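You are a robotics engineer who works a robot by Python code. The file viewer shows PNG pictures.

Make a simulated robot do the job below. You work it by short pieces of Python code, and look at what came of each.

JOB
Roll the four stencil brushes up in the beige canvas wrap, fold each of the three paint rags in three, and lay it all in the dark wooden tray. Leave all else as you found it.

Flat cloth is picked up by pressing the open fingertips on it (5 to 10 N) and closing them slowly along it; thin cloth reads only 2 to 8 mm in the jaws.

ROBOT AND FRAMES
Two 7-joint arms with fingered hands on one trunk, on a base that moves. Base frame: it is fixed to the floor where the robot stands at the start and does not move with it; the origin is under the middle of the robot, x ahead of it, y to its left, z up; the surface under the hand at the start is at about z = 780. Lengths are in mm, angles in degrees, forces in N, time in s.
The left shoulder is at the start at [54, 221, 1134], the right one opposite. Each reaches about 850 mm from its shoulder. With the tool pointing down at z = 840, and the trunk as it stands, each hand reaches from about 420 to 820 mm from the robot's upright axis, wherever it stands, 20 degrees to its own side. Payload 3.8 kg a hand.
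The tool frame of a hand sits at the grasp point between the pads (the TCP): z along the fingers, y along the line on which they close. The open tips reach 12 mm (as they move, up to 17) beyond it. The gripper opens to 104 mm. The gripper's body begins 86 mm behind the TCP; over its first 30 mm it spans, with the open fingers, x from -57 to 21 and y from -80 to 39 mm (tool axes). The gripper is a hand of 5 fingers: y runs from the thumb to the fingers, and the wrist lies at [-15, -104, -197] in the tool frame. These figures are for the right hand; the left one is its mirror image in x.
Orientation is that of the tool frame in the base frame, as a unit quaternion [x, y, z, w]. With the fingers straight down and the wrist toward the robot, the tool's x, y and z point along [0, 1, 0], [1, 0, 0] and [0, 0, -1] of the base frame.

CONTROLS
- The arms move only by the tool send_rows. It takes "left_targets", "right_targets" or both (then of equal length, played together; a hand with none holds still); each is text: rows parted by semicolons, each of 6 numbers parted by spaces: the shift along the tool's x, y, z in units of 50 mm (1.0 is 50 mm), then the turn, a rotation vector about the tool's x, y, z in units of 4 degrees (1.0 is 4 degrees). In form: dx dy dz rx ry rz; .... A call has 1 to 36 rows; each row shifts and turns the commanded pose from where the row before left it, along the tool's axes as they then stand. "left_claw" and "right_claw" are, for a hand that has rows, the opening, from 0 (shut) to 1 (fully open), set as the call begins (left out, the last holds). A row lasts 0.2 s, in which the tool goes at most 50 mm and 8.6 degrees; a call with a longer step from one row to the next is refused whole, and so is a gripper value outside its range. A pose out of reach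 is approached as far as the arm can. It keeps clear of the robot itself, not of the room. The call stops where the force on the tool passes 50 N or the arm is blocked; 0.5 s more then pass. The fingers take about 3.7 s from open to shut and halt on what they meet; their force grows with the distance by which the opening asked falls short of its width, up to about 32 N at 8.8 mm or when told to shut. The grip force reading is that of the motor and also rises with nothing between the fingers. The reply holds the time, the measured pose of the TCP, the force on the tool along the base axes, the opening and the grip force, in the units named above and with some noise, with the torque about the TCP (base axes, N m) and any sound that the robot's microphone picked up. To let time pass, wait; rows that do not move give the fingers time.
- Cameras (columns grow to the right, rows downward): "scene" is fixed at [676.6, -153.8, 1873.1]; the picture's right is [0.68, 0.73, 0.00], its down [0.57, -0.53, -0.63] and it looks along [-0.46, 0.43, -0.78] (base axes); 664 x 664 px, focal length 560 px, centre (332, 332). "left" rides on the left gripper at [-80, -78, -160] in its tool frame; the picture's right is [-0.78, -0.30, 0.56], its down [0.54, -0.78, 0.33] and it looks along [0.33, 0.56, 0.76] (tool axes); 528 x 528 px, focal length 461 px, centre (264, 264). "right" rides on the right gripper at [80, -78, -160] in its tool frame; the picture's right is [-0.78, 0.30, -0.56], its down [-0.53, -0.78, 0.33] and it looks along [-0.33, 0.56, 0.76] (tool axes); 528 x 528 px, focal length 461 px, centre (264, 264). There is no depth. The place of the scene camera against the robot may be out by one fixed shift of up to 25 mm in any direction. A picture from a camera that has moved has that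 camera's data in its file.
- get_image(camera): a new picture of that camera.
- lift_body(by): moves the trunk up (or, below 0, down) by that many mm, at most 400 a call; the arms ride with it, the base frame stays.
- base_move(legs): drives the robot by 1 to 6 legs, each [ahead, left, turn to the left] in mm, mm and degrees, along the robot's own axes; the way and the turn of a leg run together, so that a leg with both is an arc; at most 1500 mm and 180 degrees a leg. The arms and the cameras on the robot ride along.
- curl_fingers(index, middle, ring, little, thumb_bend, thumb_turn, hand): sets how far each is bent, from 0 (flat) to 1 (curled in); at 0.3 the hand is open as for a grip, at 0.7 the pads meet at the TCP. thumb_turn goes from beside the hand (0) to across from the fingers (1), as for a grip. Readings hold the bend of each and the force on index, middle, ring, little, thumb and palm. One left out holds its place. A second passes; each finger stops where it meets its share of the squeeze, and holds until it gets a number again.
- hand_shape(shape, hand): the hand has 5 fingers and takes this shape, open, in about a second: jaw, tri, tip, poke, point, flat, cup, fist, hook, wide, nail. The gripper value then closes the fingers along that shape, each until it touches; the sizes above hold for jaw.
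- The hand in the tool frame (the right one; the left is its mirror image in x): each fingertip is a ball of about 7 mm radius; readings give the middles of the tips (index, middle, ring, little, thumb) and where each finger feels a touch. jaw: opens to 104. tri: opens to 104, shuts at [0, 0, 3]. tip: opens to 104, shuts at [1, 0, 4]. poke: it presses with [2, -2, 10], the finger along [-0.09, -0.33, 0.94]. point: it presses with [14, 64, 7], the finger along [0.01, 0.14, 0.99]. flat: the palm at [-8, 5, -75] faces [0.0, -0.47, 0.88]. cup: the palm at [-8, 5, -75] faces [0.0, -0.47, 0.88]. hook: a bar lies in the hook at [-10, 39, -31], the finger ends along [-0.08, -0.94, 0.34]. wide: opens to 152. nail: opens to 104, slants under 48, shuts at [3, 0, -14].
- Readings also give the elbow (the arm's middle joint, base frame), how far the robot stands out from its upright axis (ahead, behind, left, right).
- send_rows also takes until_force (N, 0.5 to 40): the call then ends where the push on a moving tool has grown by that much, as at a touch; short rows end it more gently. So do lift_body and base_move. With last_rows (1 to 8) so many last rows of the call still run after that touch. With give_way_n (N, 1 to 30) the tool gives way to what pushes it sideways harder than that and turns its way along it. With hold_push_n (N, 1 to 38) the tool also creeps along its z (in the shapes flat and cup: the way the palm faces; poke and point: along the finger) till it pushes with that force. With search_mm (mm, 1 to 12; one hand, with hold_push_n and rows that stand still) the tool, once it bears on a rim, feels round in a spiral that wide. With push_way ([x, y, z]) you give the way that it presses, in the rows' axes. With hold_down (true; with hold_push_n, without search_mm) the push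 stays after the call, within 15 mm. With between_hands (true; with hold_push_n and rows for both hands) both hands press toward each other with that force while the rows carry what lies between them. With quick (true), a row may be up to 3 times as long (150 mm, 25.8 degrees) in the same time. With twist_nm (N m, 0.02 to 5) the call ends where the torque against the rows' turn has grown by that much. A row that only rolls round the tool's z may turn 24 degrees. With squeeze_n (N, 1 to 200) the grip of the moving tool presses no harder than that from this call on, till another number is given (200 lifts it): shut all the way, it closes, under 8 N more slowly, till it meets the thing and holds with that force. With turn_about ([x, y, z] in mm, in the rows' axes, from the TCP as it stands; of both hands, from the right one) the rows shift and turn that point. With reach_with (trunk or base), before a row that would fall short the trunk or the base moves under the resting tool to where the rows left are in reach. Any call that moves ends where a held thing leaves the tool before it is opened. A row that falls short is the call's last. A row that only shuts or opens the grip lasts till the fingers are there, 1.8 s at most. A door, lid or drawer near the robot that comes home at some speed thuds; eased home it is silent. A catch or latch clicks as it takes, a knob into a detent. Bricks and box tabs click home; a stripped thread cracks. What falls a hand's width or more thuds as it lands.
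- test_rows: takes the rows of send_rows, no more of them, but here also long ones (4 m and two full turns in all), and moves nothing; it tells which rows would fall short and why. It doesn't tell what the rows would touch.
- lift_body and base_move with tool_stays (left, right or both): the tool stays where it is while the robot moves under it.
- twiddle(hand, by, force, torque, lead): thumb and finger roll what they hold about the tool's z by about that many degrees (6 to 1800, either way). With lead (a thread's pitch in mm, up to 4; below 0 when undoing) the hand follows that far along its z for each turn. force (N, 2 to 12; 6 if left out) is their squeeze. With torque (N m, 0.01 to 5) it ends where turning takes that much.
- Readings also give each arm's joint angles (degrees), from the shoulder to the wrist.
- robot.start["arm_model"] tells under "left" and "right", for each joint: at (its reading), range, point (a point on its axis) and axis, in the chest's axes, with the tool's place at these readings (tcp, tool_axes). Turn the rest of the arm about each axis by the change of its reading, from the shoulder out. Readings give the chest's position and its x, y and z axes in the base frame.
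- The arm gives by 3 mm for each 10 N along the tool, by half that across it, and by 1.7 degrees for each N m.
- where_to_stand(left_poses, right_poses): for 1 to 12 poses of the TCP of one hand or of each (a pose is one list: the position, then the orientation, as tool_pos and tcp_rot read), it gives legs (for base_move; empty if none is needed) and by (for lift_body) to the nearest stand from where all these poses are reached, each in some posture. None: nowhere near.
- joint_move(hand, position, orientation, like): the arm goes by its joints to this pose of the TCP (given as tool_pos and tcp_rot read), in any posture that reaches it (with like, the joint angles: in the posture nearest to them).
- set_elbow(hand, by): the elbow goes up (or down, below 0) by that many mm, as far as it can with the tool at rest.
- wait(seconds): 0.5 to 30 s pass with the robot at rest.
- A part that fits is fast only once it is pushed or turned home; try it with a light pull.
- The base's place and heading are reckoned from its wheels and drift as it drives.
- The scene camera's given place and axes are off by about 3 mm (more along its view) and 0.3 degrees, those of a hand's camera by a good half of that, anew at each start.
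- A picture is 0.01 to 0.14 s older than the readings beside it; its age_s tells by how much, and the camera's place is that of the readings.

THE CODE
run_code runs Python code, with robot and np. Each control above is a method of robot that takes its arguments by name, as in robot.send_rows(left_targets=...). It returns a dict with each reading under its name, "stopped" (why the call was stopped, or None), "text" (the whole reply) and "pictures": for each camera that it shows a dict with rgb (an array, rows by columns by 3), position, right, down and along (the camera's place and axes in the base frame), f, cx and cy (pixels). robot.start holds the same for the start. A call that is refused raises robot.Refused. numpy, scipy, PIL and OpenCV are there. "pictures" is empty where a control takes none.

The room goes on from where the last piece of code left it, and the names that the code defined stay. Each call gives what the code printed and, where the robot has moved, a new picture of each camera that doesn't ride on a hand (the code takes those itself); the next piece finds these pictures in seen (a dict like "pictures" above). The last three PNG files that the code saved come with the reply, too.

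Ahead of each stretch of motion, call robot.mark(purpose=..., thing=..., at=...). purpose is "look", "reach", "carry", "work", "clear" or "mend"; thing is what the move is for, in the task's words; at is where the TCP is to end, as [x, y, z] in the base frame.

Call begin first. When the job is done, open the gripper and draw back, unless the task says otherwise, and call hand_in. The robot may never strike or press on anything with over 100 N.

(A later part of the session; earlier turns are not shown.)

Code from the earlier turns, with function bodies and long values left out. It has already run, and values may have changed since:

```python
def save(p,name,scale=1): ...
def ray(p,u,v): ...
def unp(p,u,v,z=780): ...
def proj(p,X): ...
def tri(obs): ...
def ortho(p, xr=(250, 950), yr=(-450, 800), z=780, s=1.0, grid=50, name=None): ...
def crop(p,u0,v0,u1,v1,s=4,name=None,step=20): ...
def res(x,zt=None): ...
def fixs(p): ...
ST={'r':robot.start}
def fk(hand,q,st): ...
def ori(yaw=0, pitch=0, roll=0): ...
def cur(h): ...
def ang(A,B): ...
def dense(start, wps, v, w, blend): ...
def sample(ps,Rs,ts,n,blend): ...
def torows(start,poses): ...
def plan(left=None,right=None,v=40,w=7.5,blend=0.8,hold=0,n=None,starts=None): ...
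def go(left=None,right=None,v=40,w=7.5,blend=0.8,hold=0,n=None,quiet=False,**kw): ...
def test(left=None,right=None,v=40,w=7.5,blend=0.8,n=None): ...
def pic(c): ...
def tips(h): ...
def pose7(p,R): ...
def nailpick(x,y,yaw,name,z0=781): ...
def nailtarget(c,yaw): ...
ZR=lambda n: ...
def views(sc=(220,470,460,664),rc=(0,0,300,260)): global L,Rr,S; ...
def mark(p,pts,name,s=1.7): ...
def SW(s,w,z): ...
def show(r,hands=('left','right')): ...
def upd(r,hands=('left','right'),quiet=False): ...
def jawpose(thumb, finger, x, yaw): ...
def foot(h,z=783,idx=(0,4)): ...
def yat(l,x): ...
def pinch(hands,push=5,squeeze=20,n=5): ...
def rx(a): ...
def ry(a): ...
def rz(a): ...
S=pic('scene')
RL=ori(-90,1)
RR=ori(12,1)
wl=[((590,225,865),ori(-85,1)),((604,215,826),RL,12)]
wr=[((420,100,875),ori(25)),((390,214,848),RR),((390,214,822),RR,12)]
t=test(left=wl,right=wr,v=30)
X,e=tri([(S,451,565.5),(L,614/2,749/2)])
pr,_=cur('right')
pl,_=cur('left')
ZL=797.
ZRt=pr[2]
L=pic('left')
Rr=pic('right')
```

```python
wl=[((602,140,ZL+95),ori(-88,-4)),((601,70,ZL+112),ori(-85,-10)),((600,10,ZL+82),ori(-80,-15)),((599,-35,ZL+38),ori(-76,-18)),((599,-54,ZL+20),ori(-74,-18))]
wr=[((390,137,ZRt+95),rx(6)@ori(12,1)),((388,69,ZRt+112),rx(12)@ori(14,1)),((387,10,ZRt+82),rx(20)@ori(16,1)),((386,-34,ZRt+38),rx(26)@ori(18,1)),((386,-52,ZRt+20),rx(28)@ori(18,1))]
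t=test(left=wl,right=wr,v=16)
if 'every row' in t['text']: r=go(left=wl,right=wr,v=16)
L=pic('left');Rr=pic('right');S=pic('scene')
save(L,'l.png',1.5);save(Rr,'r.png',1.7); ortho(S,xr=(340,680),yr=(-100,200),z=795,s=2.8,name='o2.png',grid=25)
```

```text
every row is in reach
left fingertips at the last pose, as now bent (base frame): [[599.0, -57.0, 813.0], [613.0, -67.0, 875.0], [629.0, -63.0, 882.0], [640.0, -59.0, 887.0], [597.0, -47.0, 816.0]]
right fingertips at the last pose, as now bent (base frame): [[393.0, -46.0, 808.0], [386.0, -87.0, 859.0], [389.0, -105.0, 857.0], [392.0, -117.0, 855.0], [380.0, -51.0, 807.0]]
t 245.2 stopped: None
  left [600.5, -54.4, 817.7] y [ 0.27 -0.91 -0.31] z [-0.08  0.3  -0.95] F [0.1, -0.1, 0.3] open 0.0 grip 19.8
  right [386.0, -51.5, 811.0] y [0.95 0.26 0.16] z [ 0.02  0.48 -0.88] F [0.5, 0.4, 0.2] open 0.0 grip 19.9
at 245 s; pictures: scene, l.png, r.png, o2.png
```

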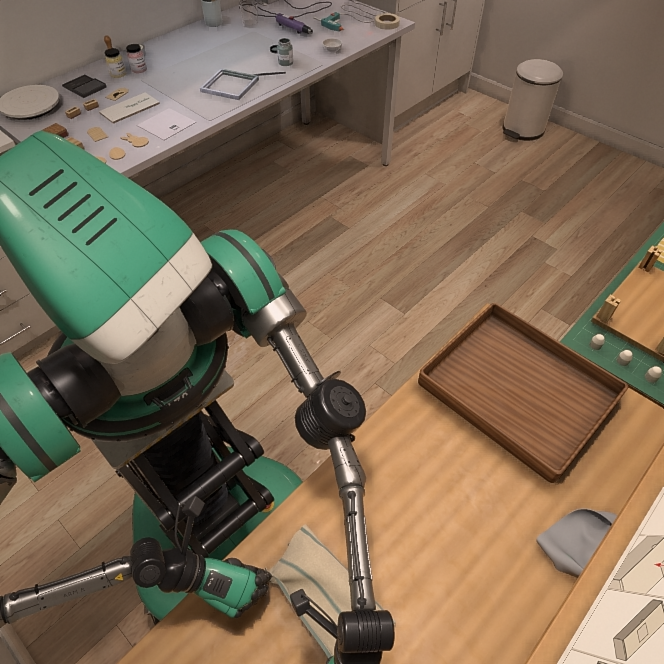

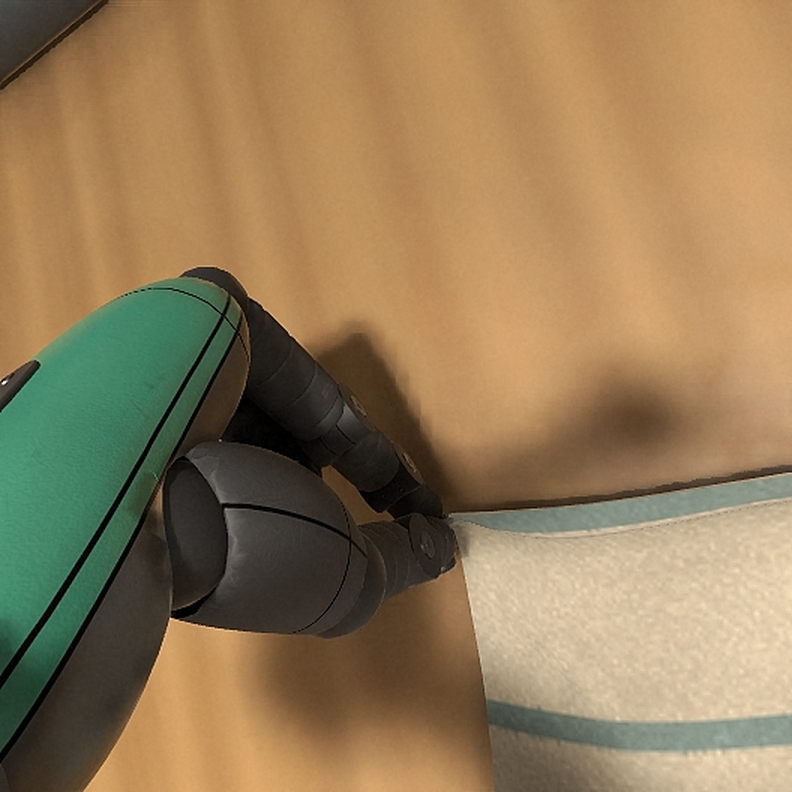

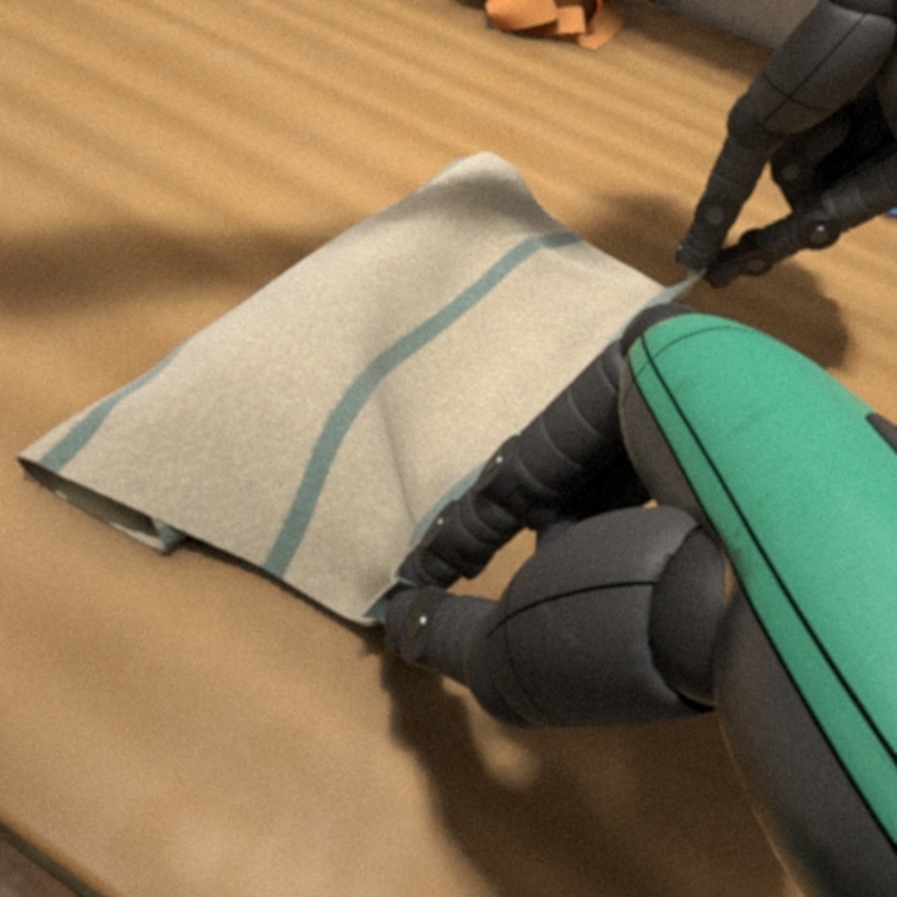

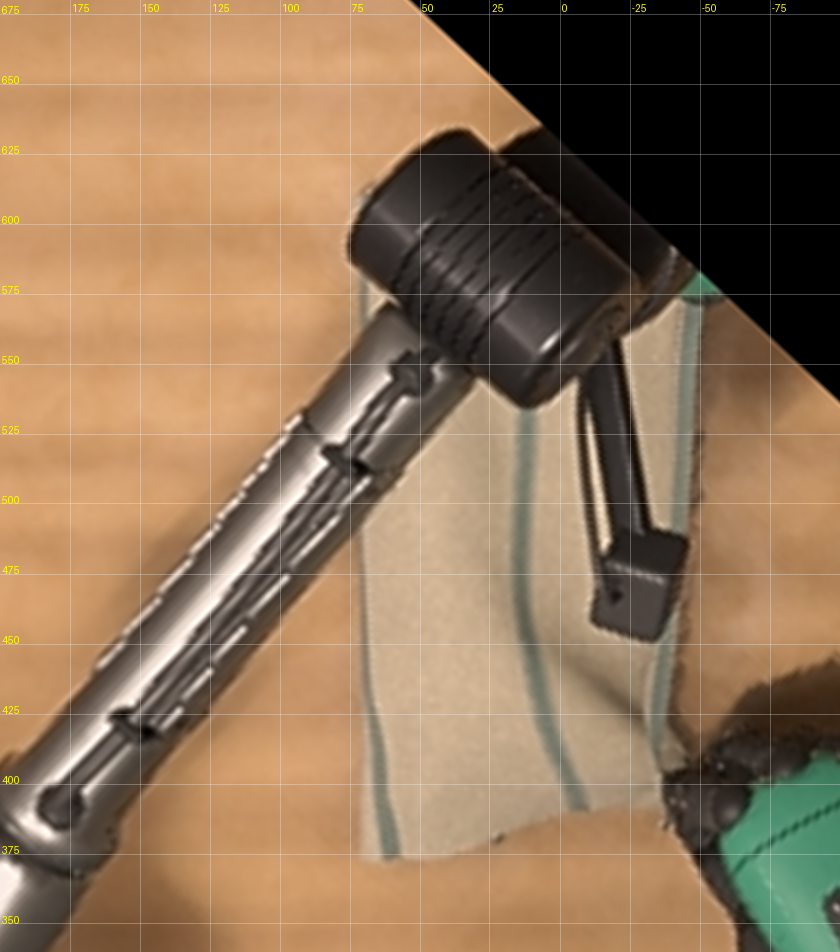

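```python
pl,Rl=cur('left');pr,Rr_=cur('right')
r=go(left=[(pl+[0,2,-12],Rl)],right=[(pr+[0,2,-8],Rr_)],n=2,quiet=True)
robot.mark(purpose='clear',thing='canvas wrap',at=[520,50,860])
pl,Rl=cur('left');pr,Rr_=cur('right')
r=go(left=[(pl+[2,-2,0],Rl)],right=[(pr+[-2,-2,0],Rr_)],n=2,hold=1,left_claw=0.16,right_claw=0.18,quiet=True)
wl=[(pl+[2,-6,32],Rl,12),((500,55,880),ori(-90,5))]
wr=[(pr+[-3,-12,32],Rr_,12),((450,-120,870),ori(45,3)),((510,-130,870),ori(65,8))]
t=test(left=wl,right=wr,v=28)
if 'every row' in t['text']: r=go(left=wl,right=wr,v=28)
robot.mark(purpose='reach',thing='canvas roll',at=[488,52,756])
upd(robot.hand_shape(shape='flat',hand='left'),quiet=True)
RF=ori(-90,29)
r=go(left=[((488,56,815),RF),((488,56,772),RF,12)],v=20)
L=pic('left');Rr=pic('right');S=pic('scene')
save(L,'l.png',1.5);save(Rr,'r.png',1.7); ortho(S,xr=(340,680),yr=(-100,200),z=795,s=2.8,name='o2.png',grid=25)
```

```text
every row is in reach
left fingertips at the last pose, as now bent (base frame): [[499.0, 38.0, 878.0], [508.0, 63.0, 927.0], [525.0, 67.0, 935.0], [536.0, 68.0, 942.0], [499.0, 70.0, 876.0]]
right fingertips at the last pose, as now bent (base frame): [[517.0, -114.0, 869.0], [513.0, -143.0, 916.0], [526.0, -154.0, 925.0], [536.0, -161.0, 931.0], [503.0, -146.0, 865.0]]
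t 250.1 stopped: None
  left [499.8, 54.7, 879.7] y [ 0.01 -1.    0.09] z [ 0.   -0.09 -1.  ] F [0.5, 0.0, 0.1] open 18.4 grip 0.2
  right [510.5, -130.3, 869.9] y [0.42 0.9  0.14] z [ 0.06  0.12 -0.99] F [-0.1, 0.2, 0.6] open 20.9 grip 0.0
t 253.1 stopped: None
  left [487.2, 57.0, 771.6] y [ 0.   -0.87  0.48] z [-0.   -0.48 -0.87] F [0.5, 0.0, 0.1] open 96.0 grip 0.0
at 253 s; pictures: scene, l.png, r.png, o2.png
```

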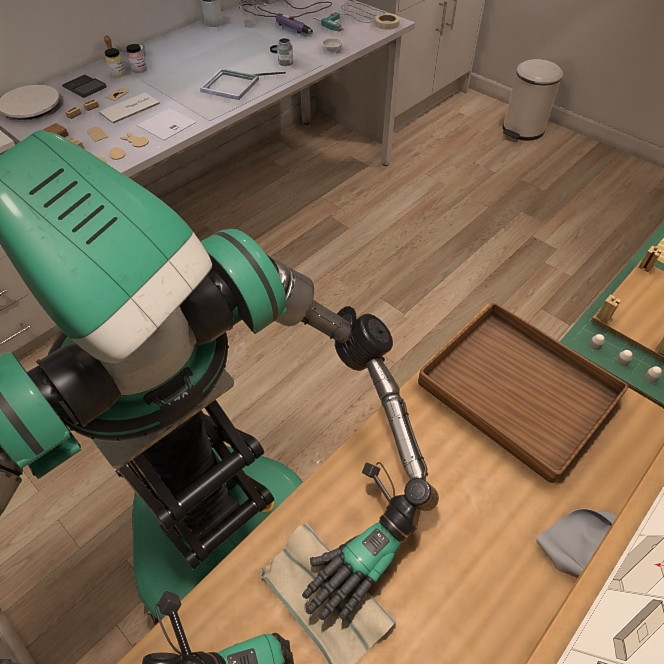

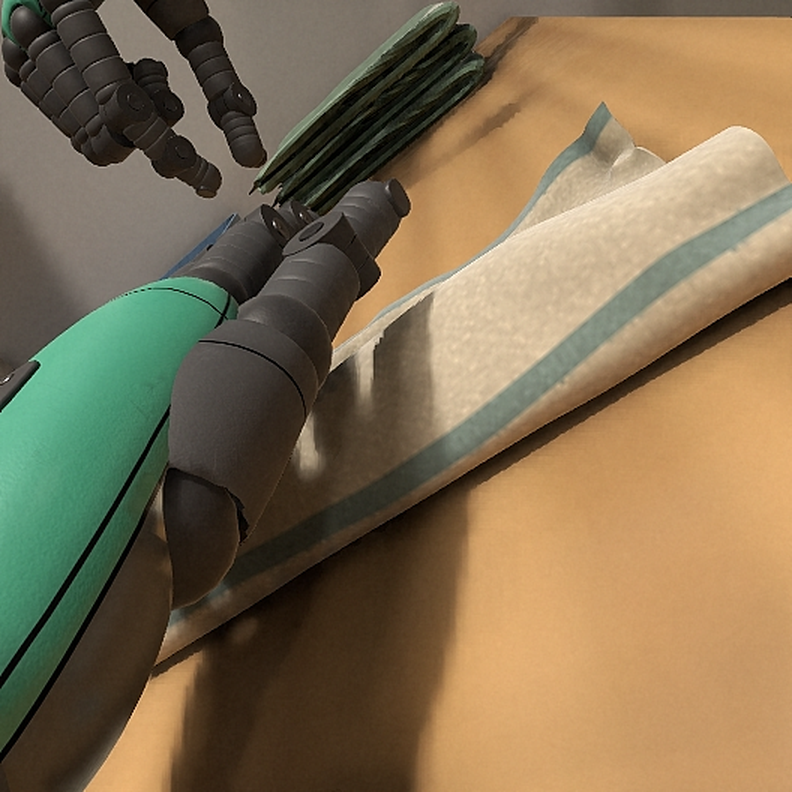

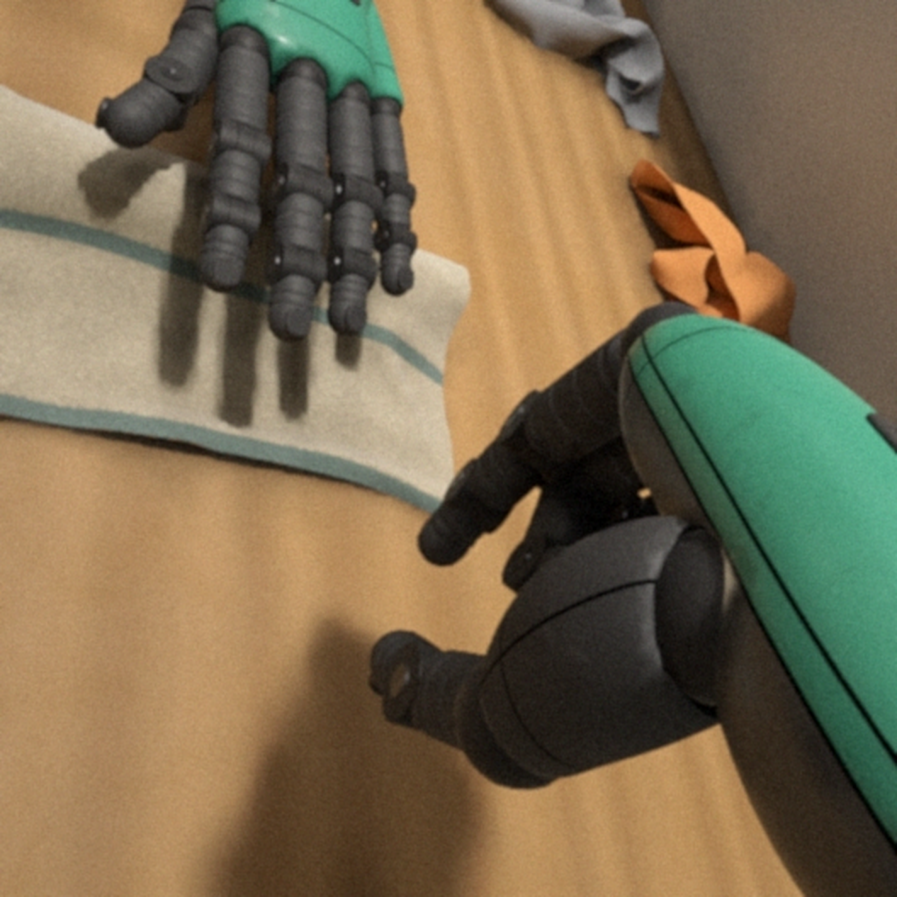

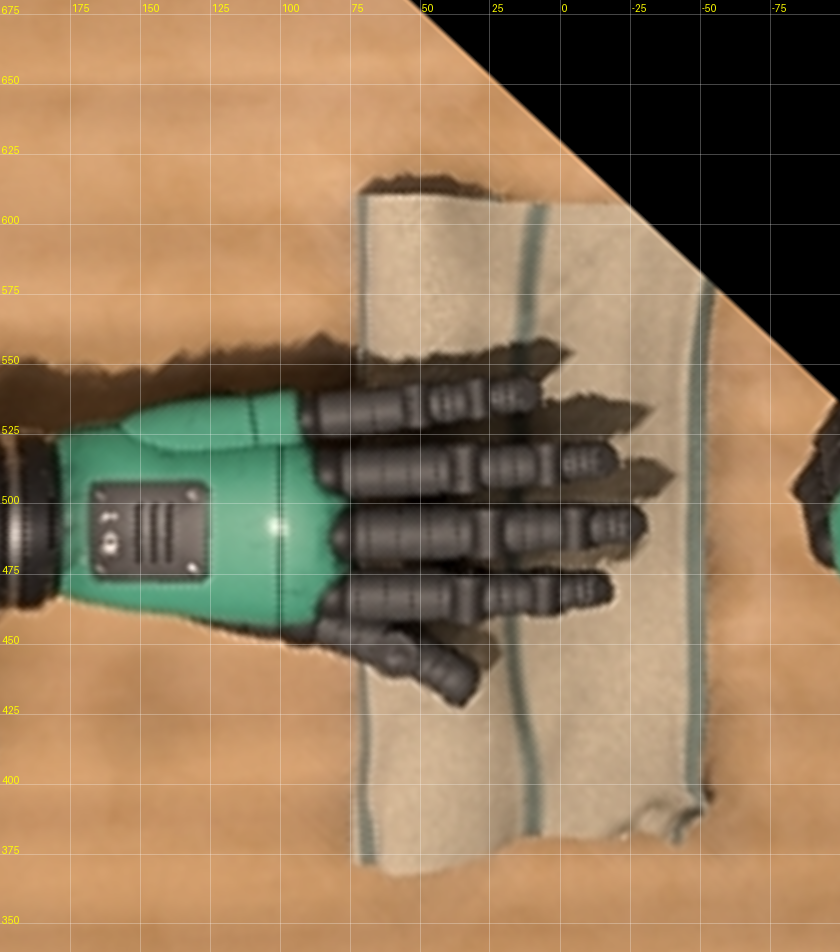

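```python
r=go(left=[((488,52,738),RF)],v=2.5,until_force=1.5)
p,R=cur('left')
robot.mark(purpose='work',thing='canvas wrap: roll it up',at=[488,170,float(p[2])])
r=go(left=[(p+[0,60,0],R)],v=6,hold_push_n=2)
L=pic('left');Rr=pic('right');S=pic('scene')
save(L,'l.png',1.5);save(Rr,'r.png',1.7); ortho(S,xr=(340,680),yr=(-100,200),z=795,s=2.8,name='o2.png',grid=25)
```

```text
t 255.6 stopped: stopped in row 10 (left hand): the force on the tool changed by as much as was asked; the commanded pose now lies on the row's line, as far along as the tool got
  left [488.8, 54.2, 752.9] y [-0.   -0.87  0.49] z [-0.   -0.49 -0.87] F [0.3, 0.1, 1.1] open 96.0 grip 0.0
t 258.3 stopped: None
  left [488.5, 113.6, 752.7] y [-0.   -0.87  0.49] z [-0.   -0.49 -0.87] F [0.6, -0.4, 0.9] open 96.0 grip 0.1
at 259 s; pictures: scene, l.png, r.png, o2.png
```

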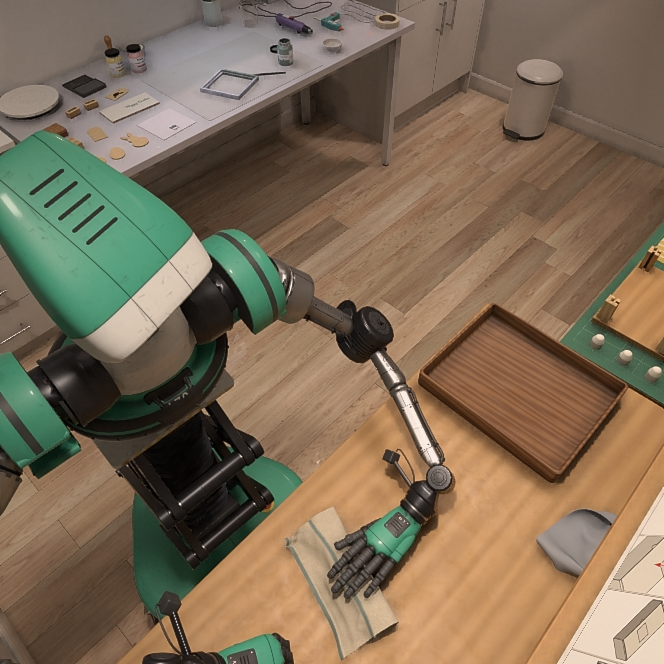

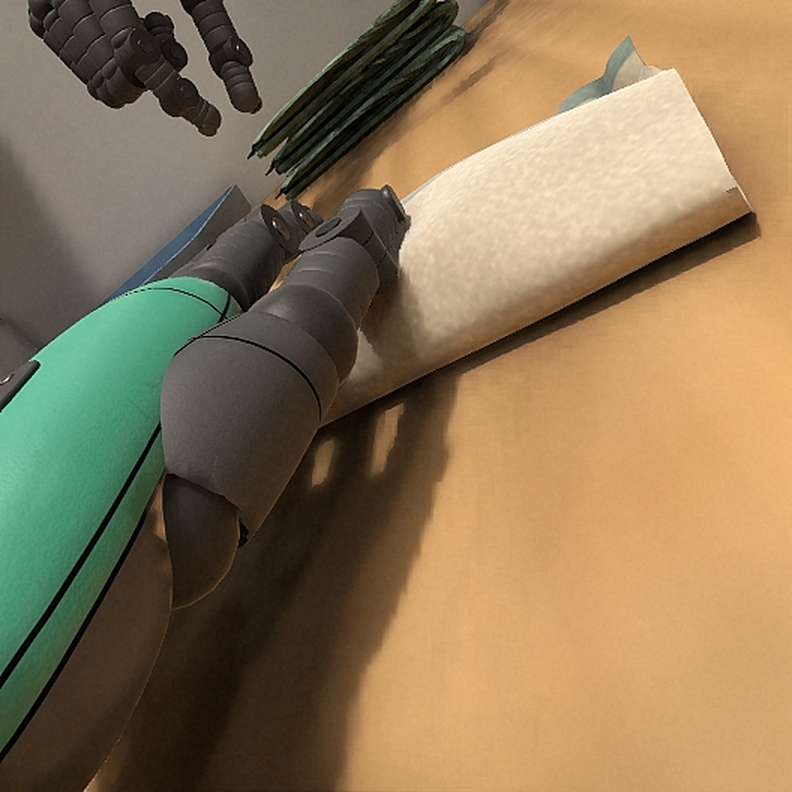

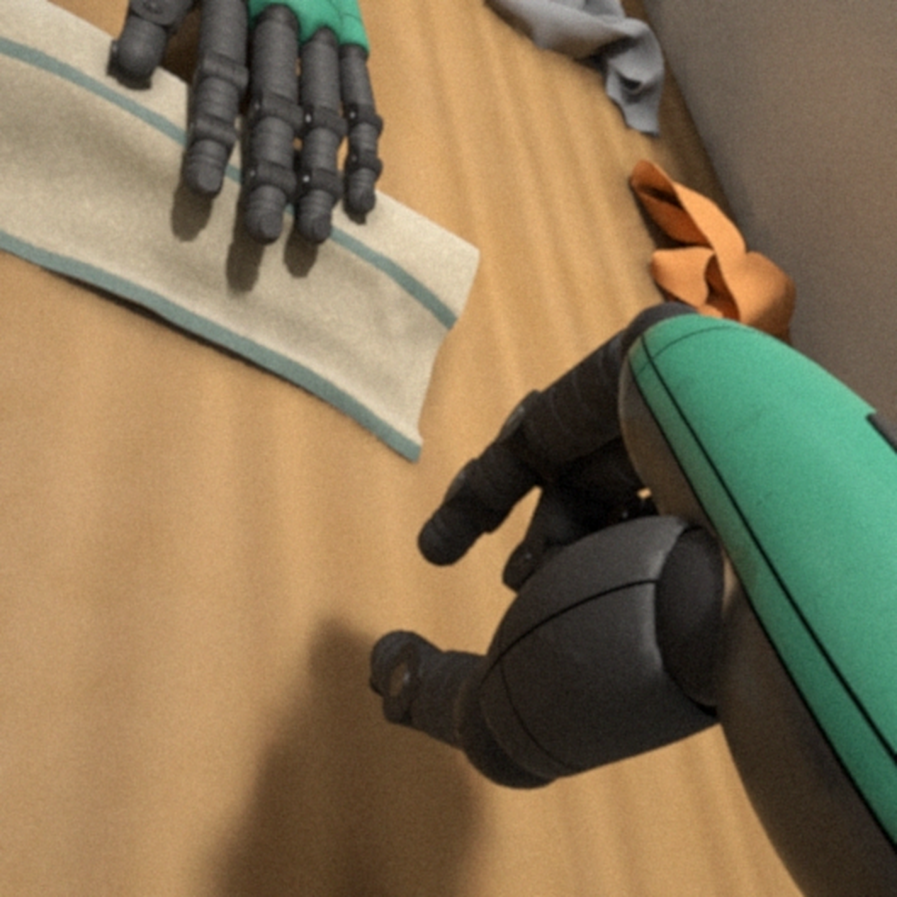

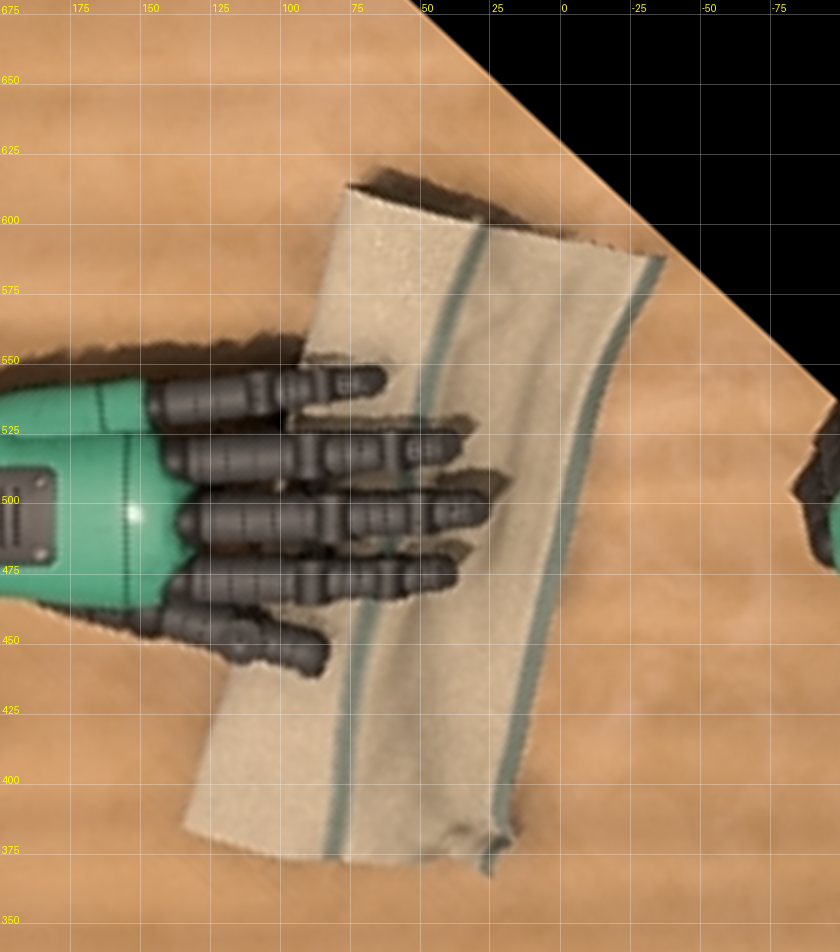

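```python
p,R=cur('left')
c=p+np.array([12,-35,62]); Q=rz(-8)@ry(5)
R2=Q@R; p2=c+Q@(p-c)
r=go(left=[(p2+[0,0,0.5],R2)],n=3,quiet=True)
p,R=cur('left')
r=go(left=[(p+[10,55,0],R)],v=5,hold_push_n=2.5)
L=pic('left');Rr=pic('right');S=pic('scene')
save(L,'l.png',1.5);save(Rr,'r.png',1.7); ortho(S,xr=(340,680),yr=(-60,240),z=795,s=2.8,name='o2.png',grid=25)
```

```text
t 262.9 stopped: None
  left [499.1, 172.6, 755.8] y [-0.08 -0.87  0.49] z [-0.14 -0.47 -0.87] F [0.0, 0.7, 2.9] open 96.0 grip 0.0
at 263 s; pictures: scene, l.png, r.png, o2.png
```

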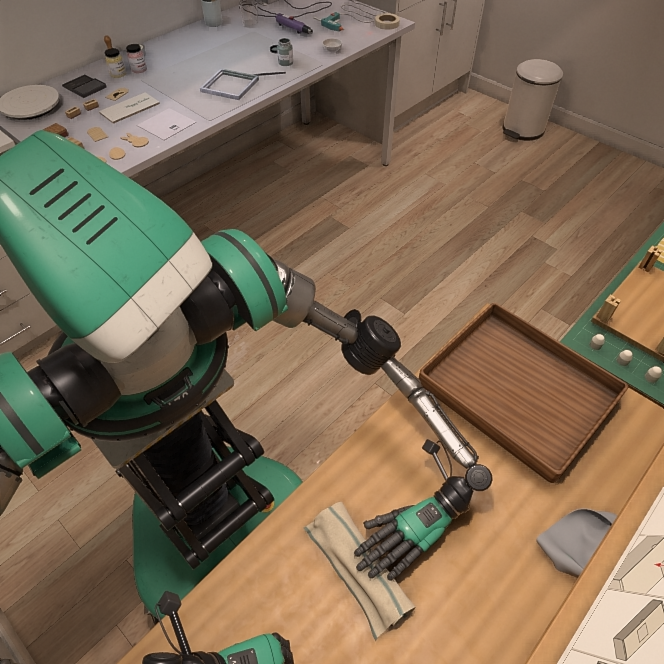

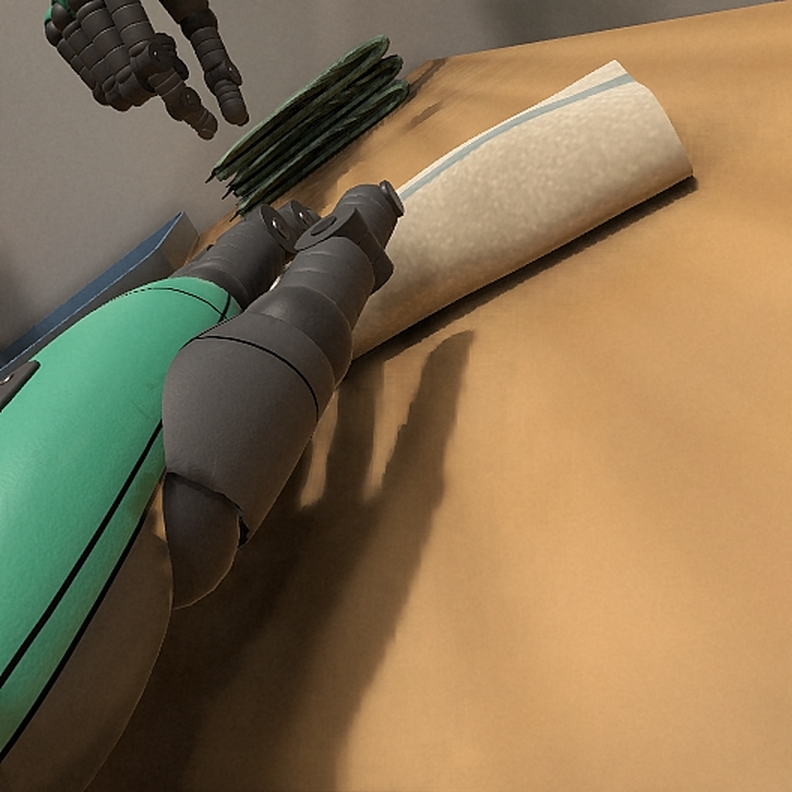

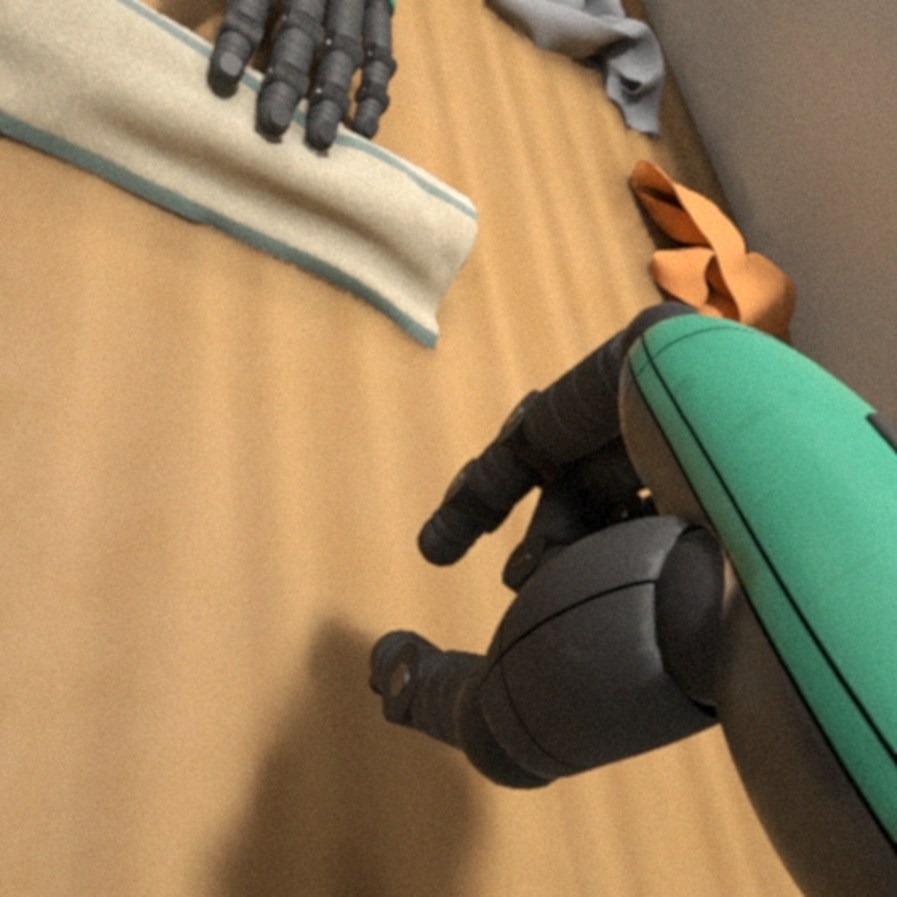

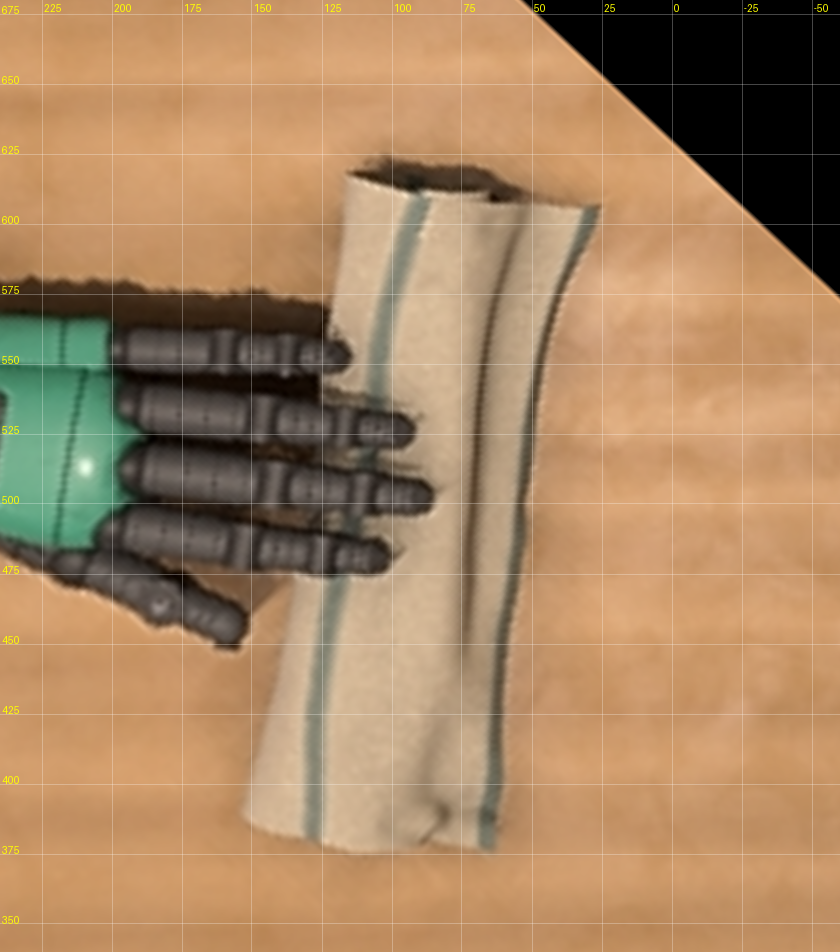

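```python
import time
S=pic('scene'); L=pic('left'); Rr=pic('right')
save(S,'s.png',1.5); save(L,'l.png',1.5); save(Rr,'r.png',1.5)
print(ST['r']['text'])
```

```text
t: 262.9
left_tool_pos: [499.1, 172.6, 755.8]
left_tcp_rot: [0.965, -0.058, -0.055, 0.249]
left_wrist_force: [0.0, 0.7, 2.9]
left_torque: [-0.22, -0.15, 0.0]
left_opening: 96.0
left_grasp_force: 0.0
left_shape: flat
left_bend: [0.0, 0.0, 0.0, 0.02, 0.7, 0.0]
left_finger forces: [0.0, 0.0, 0.0, 0.0, 0.0, 0.0]
left_fingertips: [[-11.9, 96.4, -24.4], [10.9, 106.5, -20.0], [32.1, 97.9, -24.2], [55.2, 74.9, -36.6], [-41.2, 55.8, -47.0]]
left_joint angles: [50.3, 36.5, -45.8, 56.0, 120.2, -86.4, -97.3]
left_elbow: [233.1, 378.1, 964.0]
right_tool_pos: [509.5, -130.2, 869.9]
right_tcp_rot: [0.216, 0.974, 0.067, 0.014]
right_wrist_force: [-0.2, 0.4, 0.5]
right_torque: [-0.11, -0.02, -0.02]
right_opening: 20.9
right_grasp_force: 0.1
right_shape: tip
right_bend: [0.62, 0.93, 0.95, 0.96, 0.62, 1.0]
right_finger forces: [0.0, 0.0, 0.0, 0.0, 0.0, 0.0]
right_fingertips: [[-0.3, 17.1, 4.5], [-8.4, -4.5, -46.5], [-24.7, -7.1, -55.0], [-36.8, -7.9, -61.4], [0.0, -17.5, 2.9]]
right_joint angles: [77.6, 60.7, -78.4, 105.3, 99.2, -45.0, -30.3]
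right_elbow: [212.9, -461.0, 1079.9]
left joints allow a turn about the tool's z of: [70.0, -70.0]
trunk travel left (down, up): [-215.0, 242.0]
robot x, y, heading: [-1.3, 0.9, 0.1]
stands out: [590.0, 320.0, 450.0, 530.0]
chest position: [14.5, 0.2, 1141.4]
chest axes: [[0.9882, 0.0001, -0.1533], [-0.0001, 1.0, -0.0001], [0.1533, 0.0001, 0.9882]]
at 263 s; pictures: s.png, l.png, r.png
```

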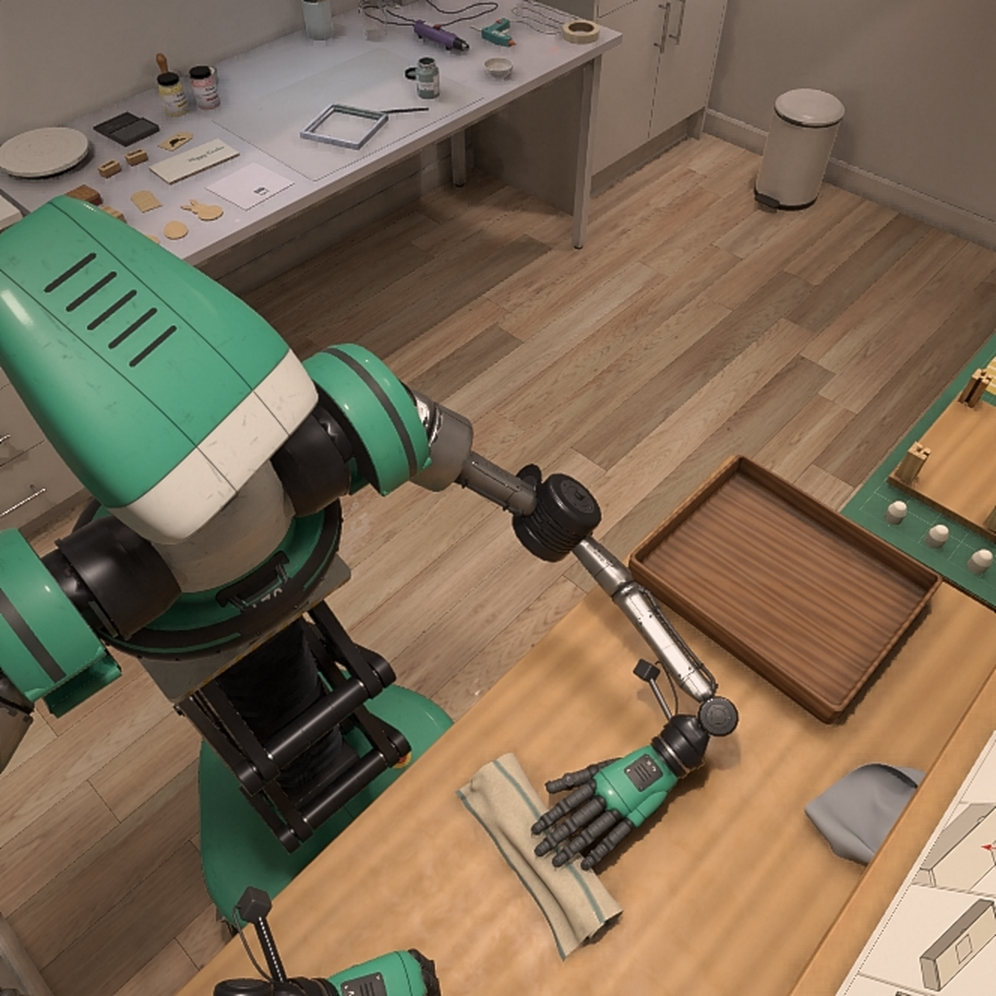

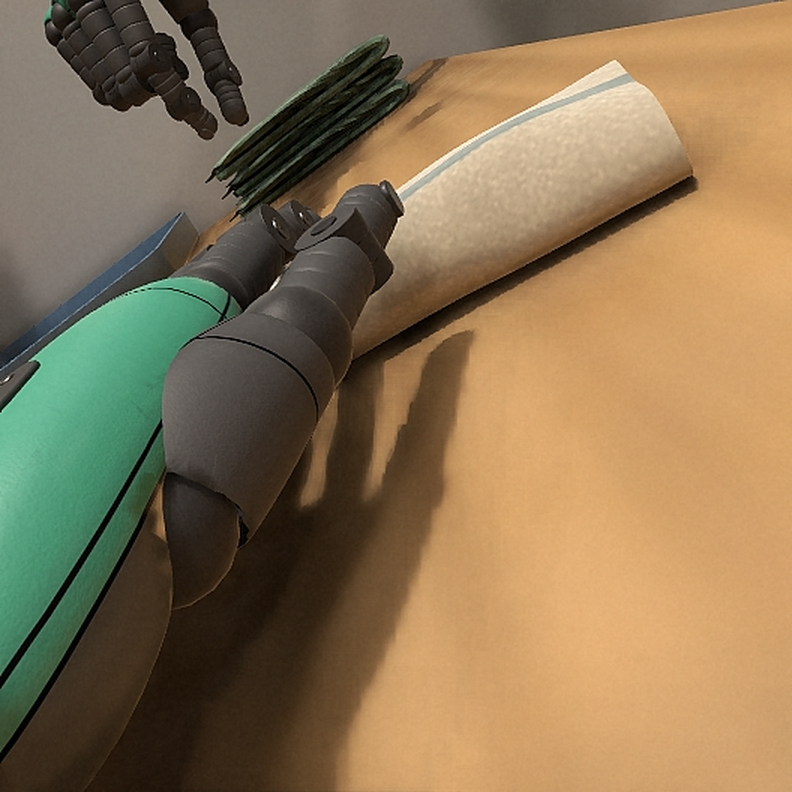

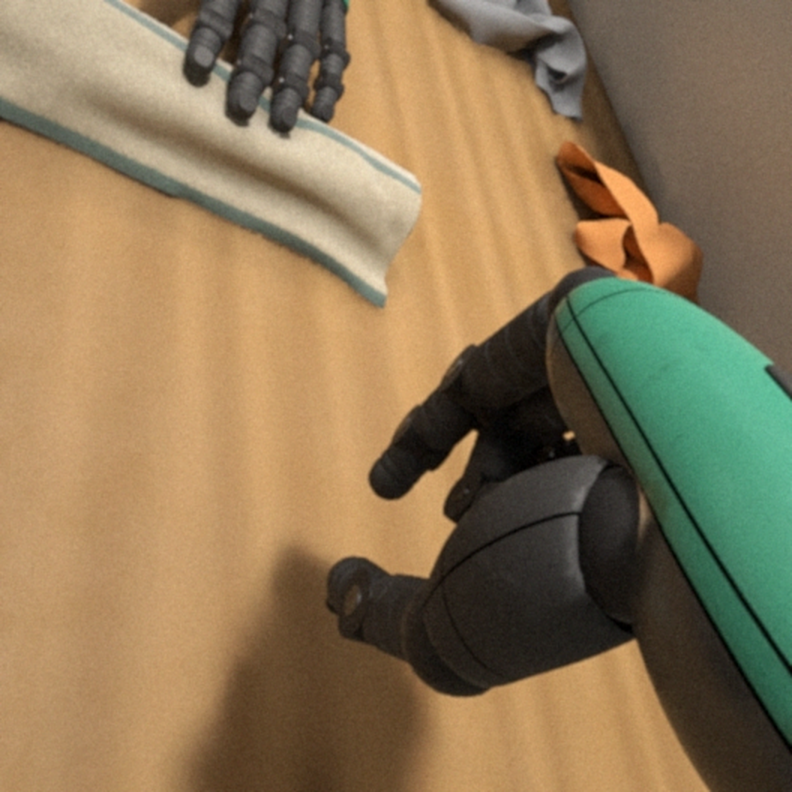

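```python
ortho(S,(330,680),(-30,260),z=783,s=3,grid=25,name='o1.png')
ortho(S,(330,680),(-30,260),z=810,s=3,grid=25,name='o2.png')
ortho(Rr,(430,1000),(-30,620),z=783,s=1.5,grid=50,name='o3.png')
print(tips('left'))
```

```text
[[482.5 102.  824.9]
 [503.6  88.  824.2]
 [525.8  94.5 822.1]
 [552.2 117.2 819.9]
 [460.1 152.1 827.1]]
at 263 s; pictures: o1.png, o2.png, o3.png
```

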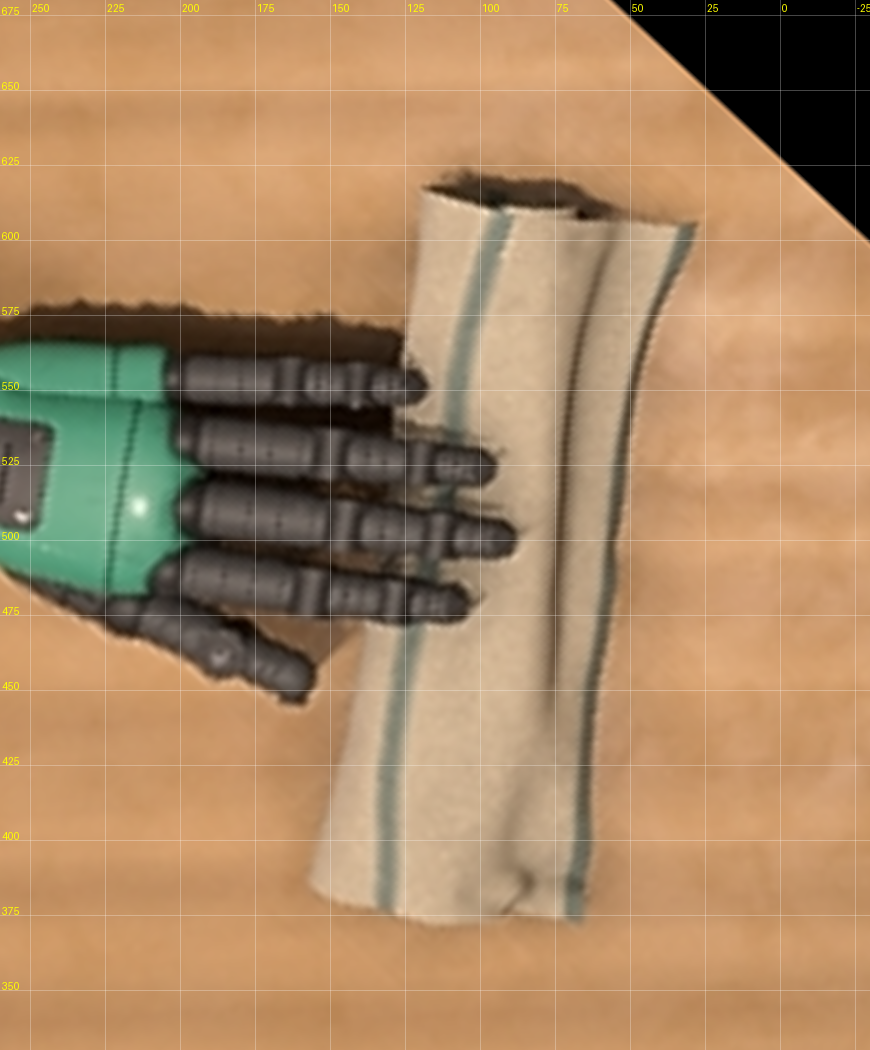

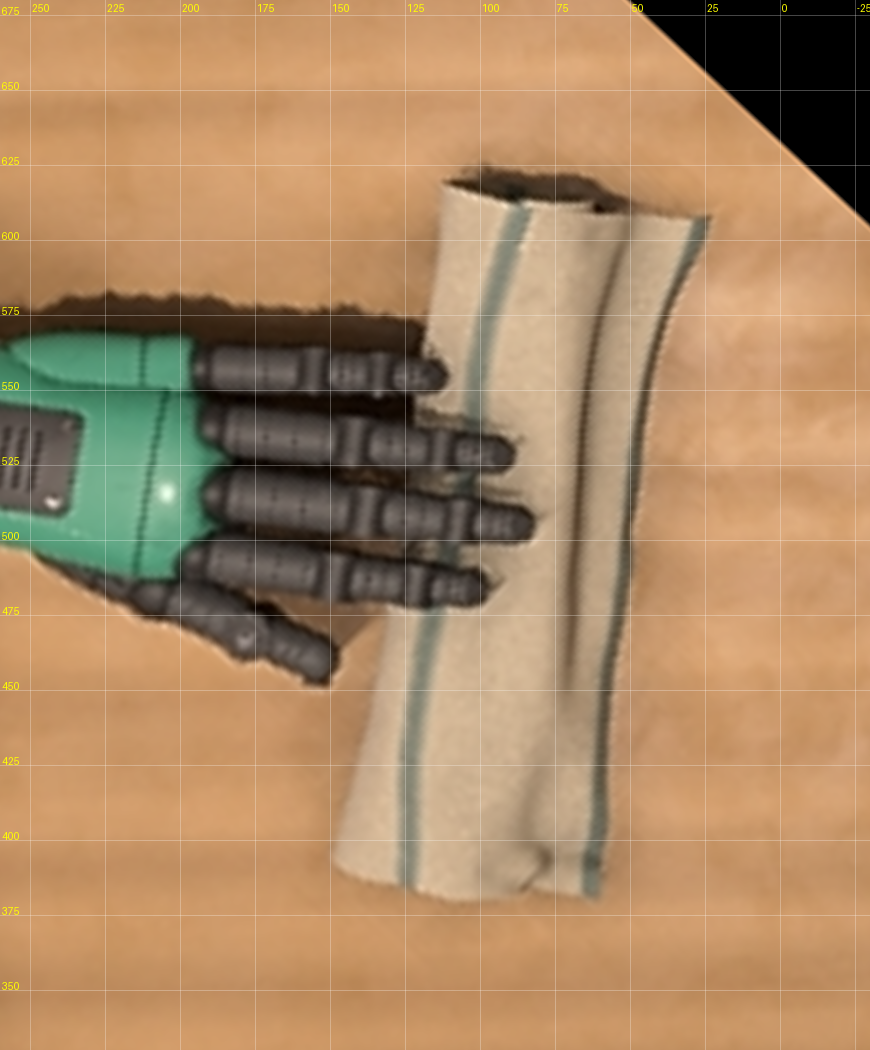

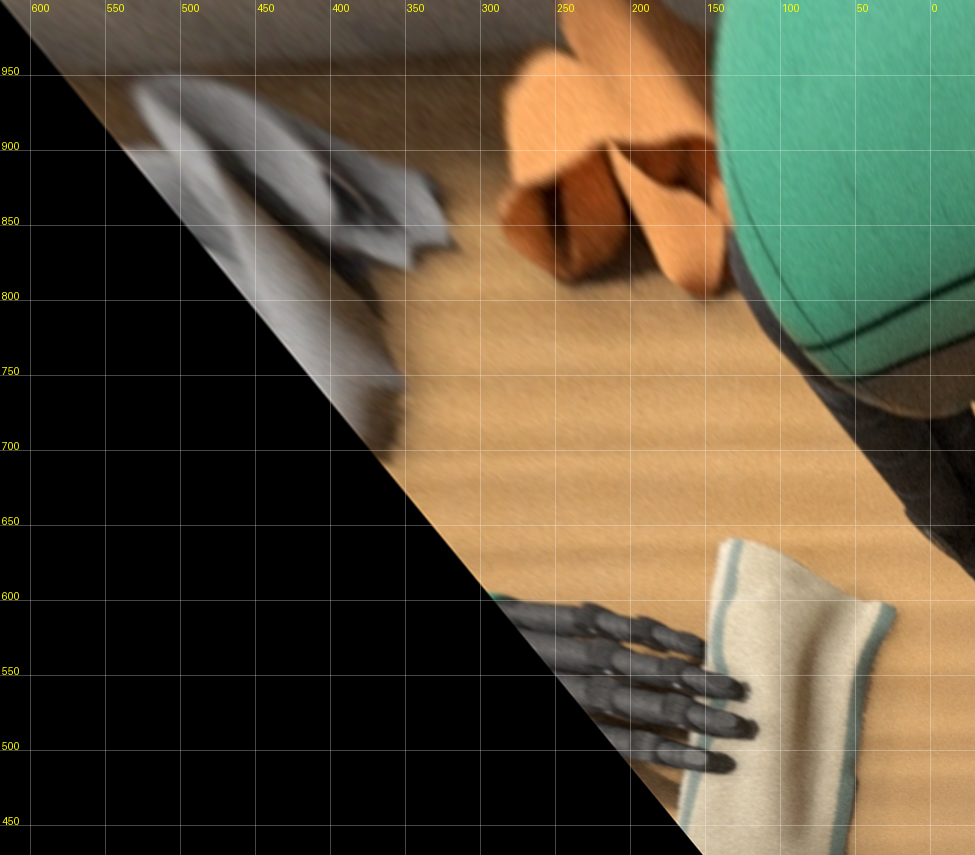

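```python
p,R=cur('left')
d=rz(-8)@np.array([0,1.,0])
pe=p+38*d
robot.mark(purpose='work',thing='beige canvas wrap',at=pe.round().tolist())
r=go(left=[(pe,R)],v=7,hold_push_n=2.5)
S=pic('scene'); Rr=pic('right'); L=pic('left')
ortho(S,(330,680),(-10,280),z=800,s=2.5,grid=25,name='o1.png'); save(Rr,'r.png',1.5); save(L,'l.png',1.5)
```

```text
t 264.8 stopped: None
  left [504.0, 208.6, 752.3] y [-0.08 -0.87  0.48] z [-0.14 -0.47 -0.87] F [0.3, -0.2, -0.3] open 96.0 grip 0.1
at 265 s; pictures: scene, o1.png, r.png, l.png
```

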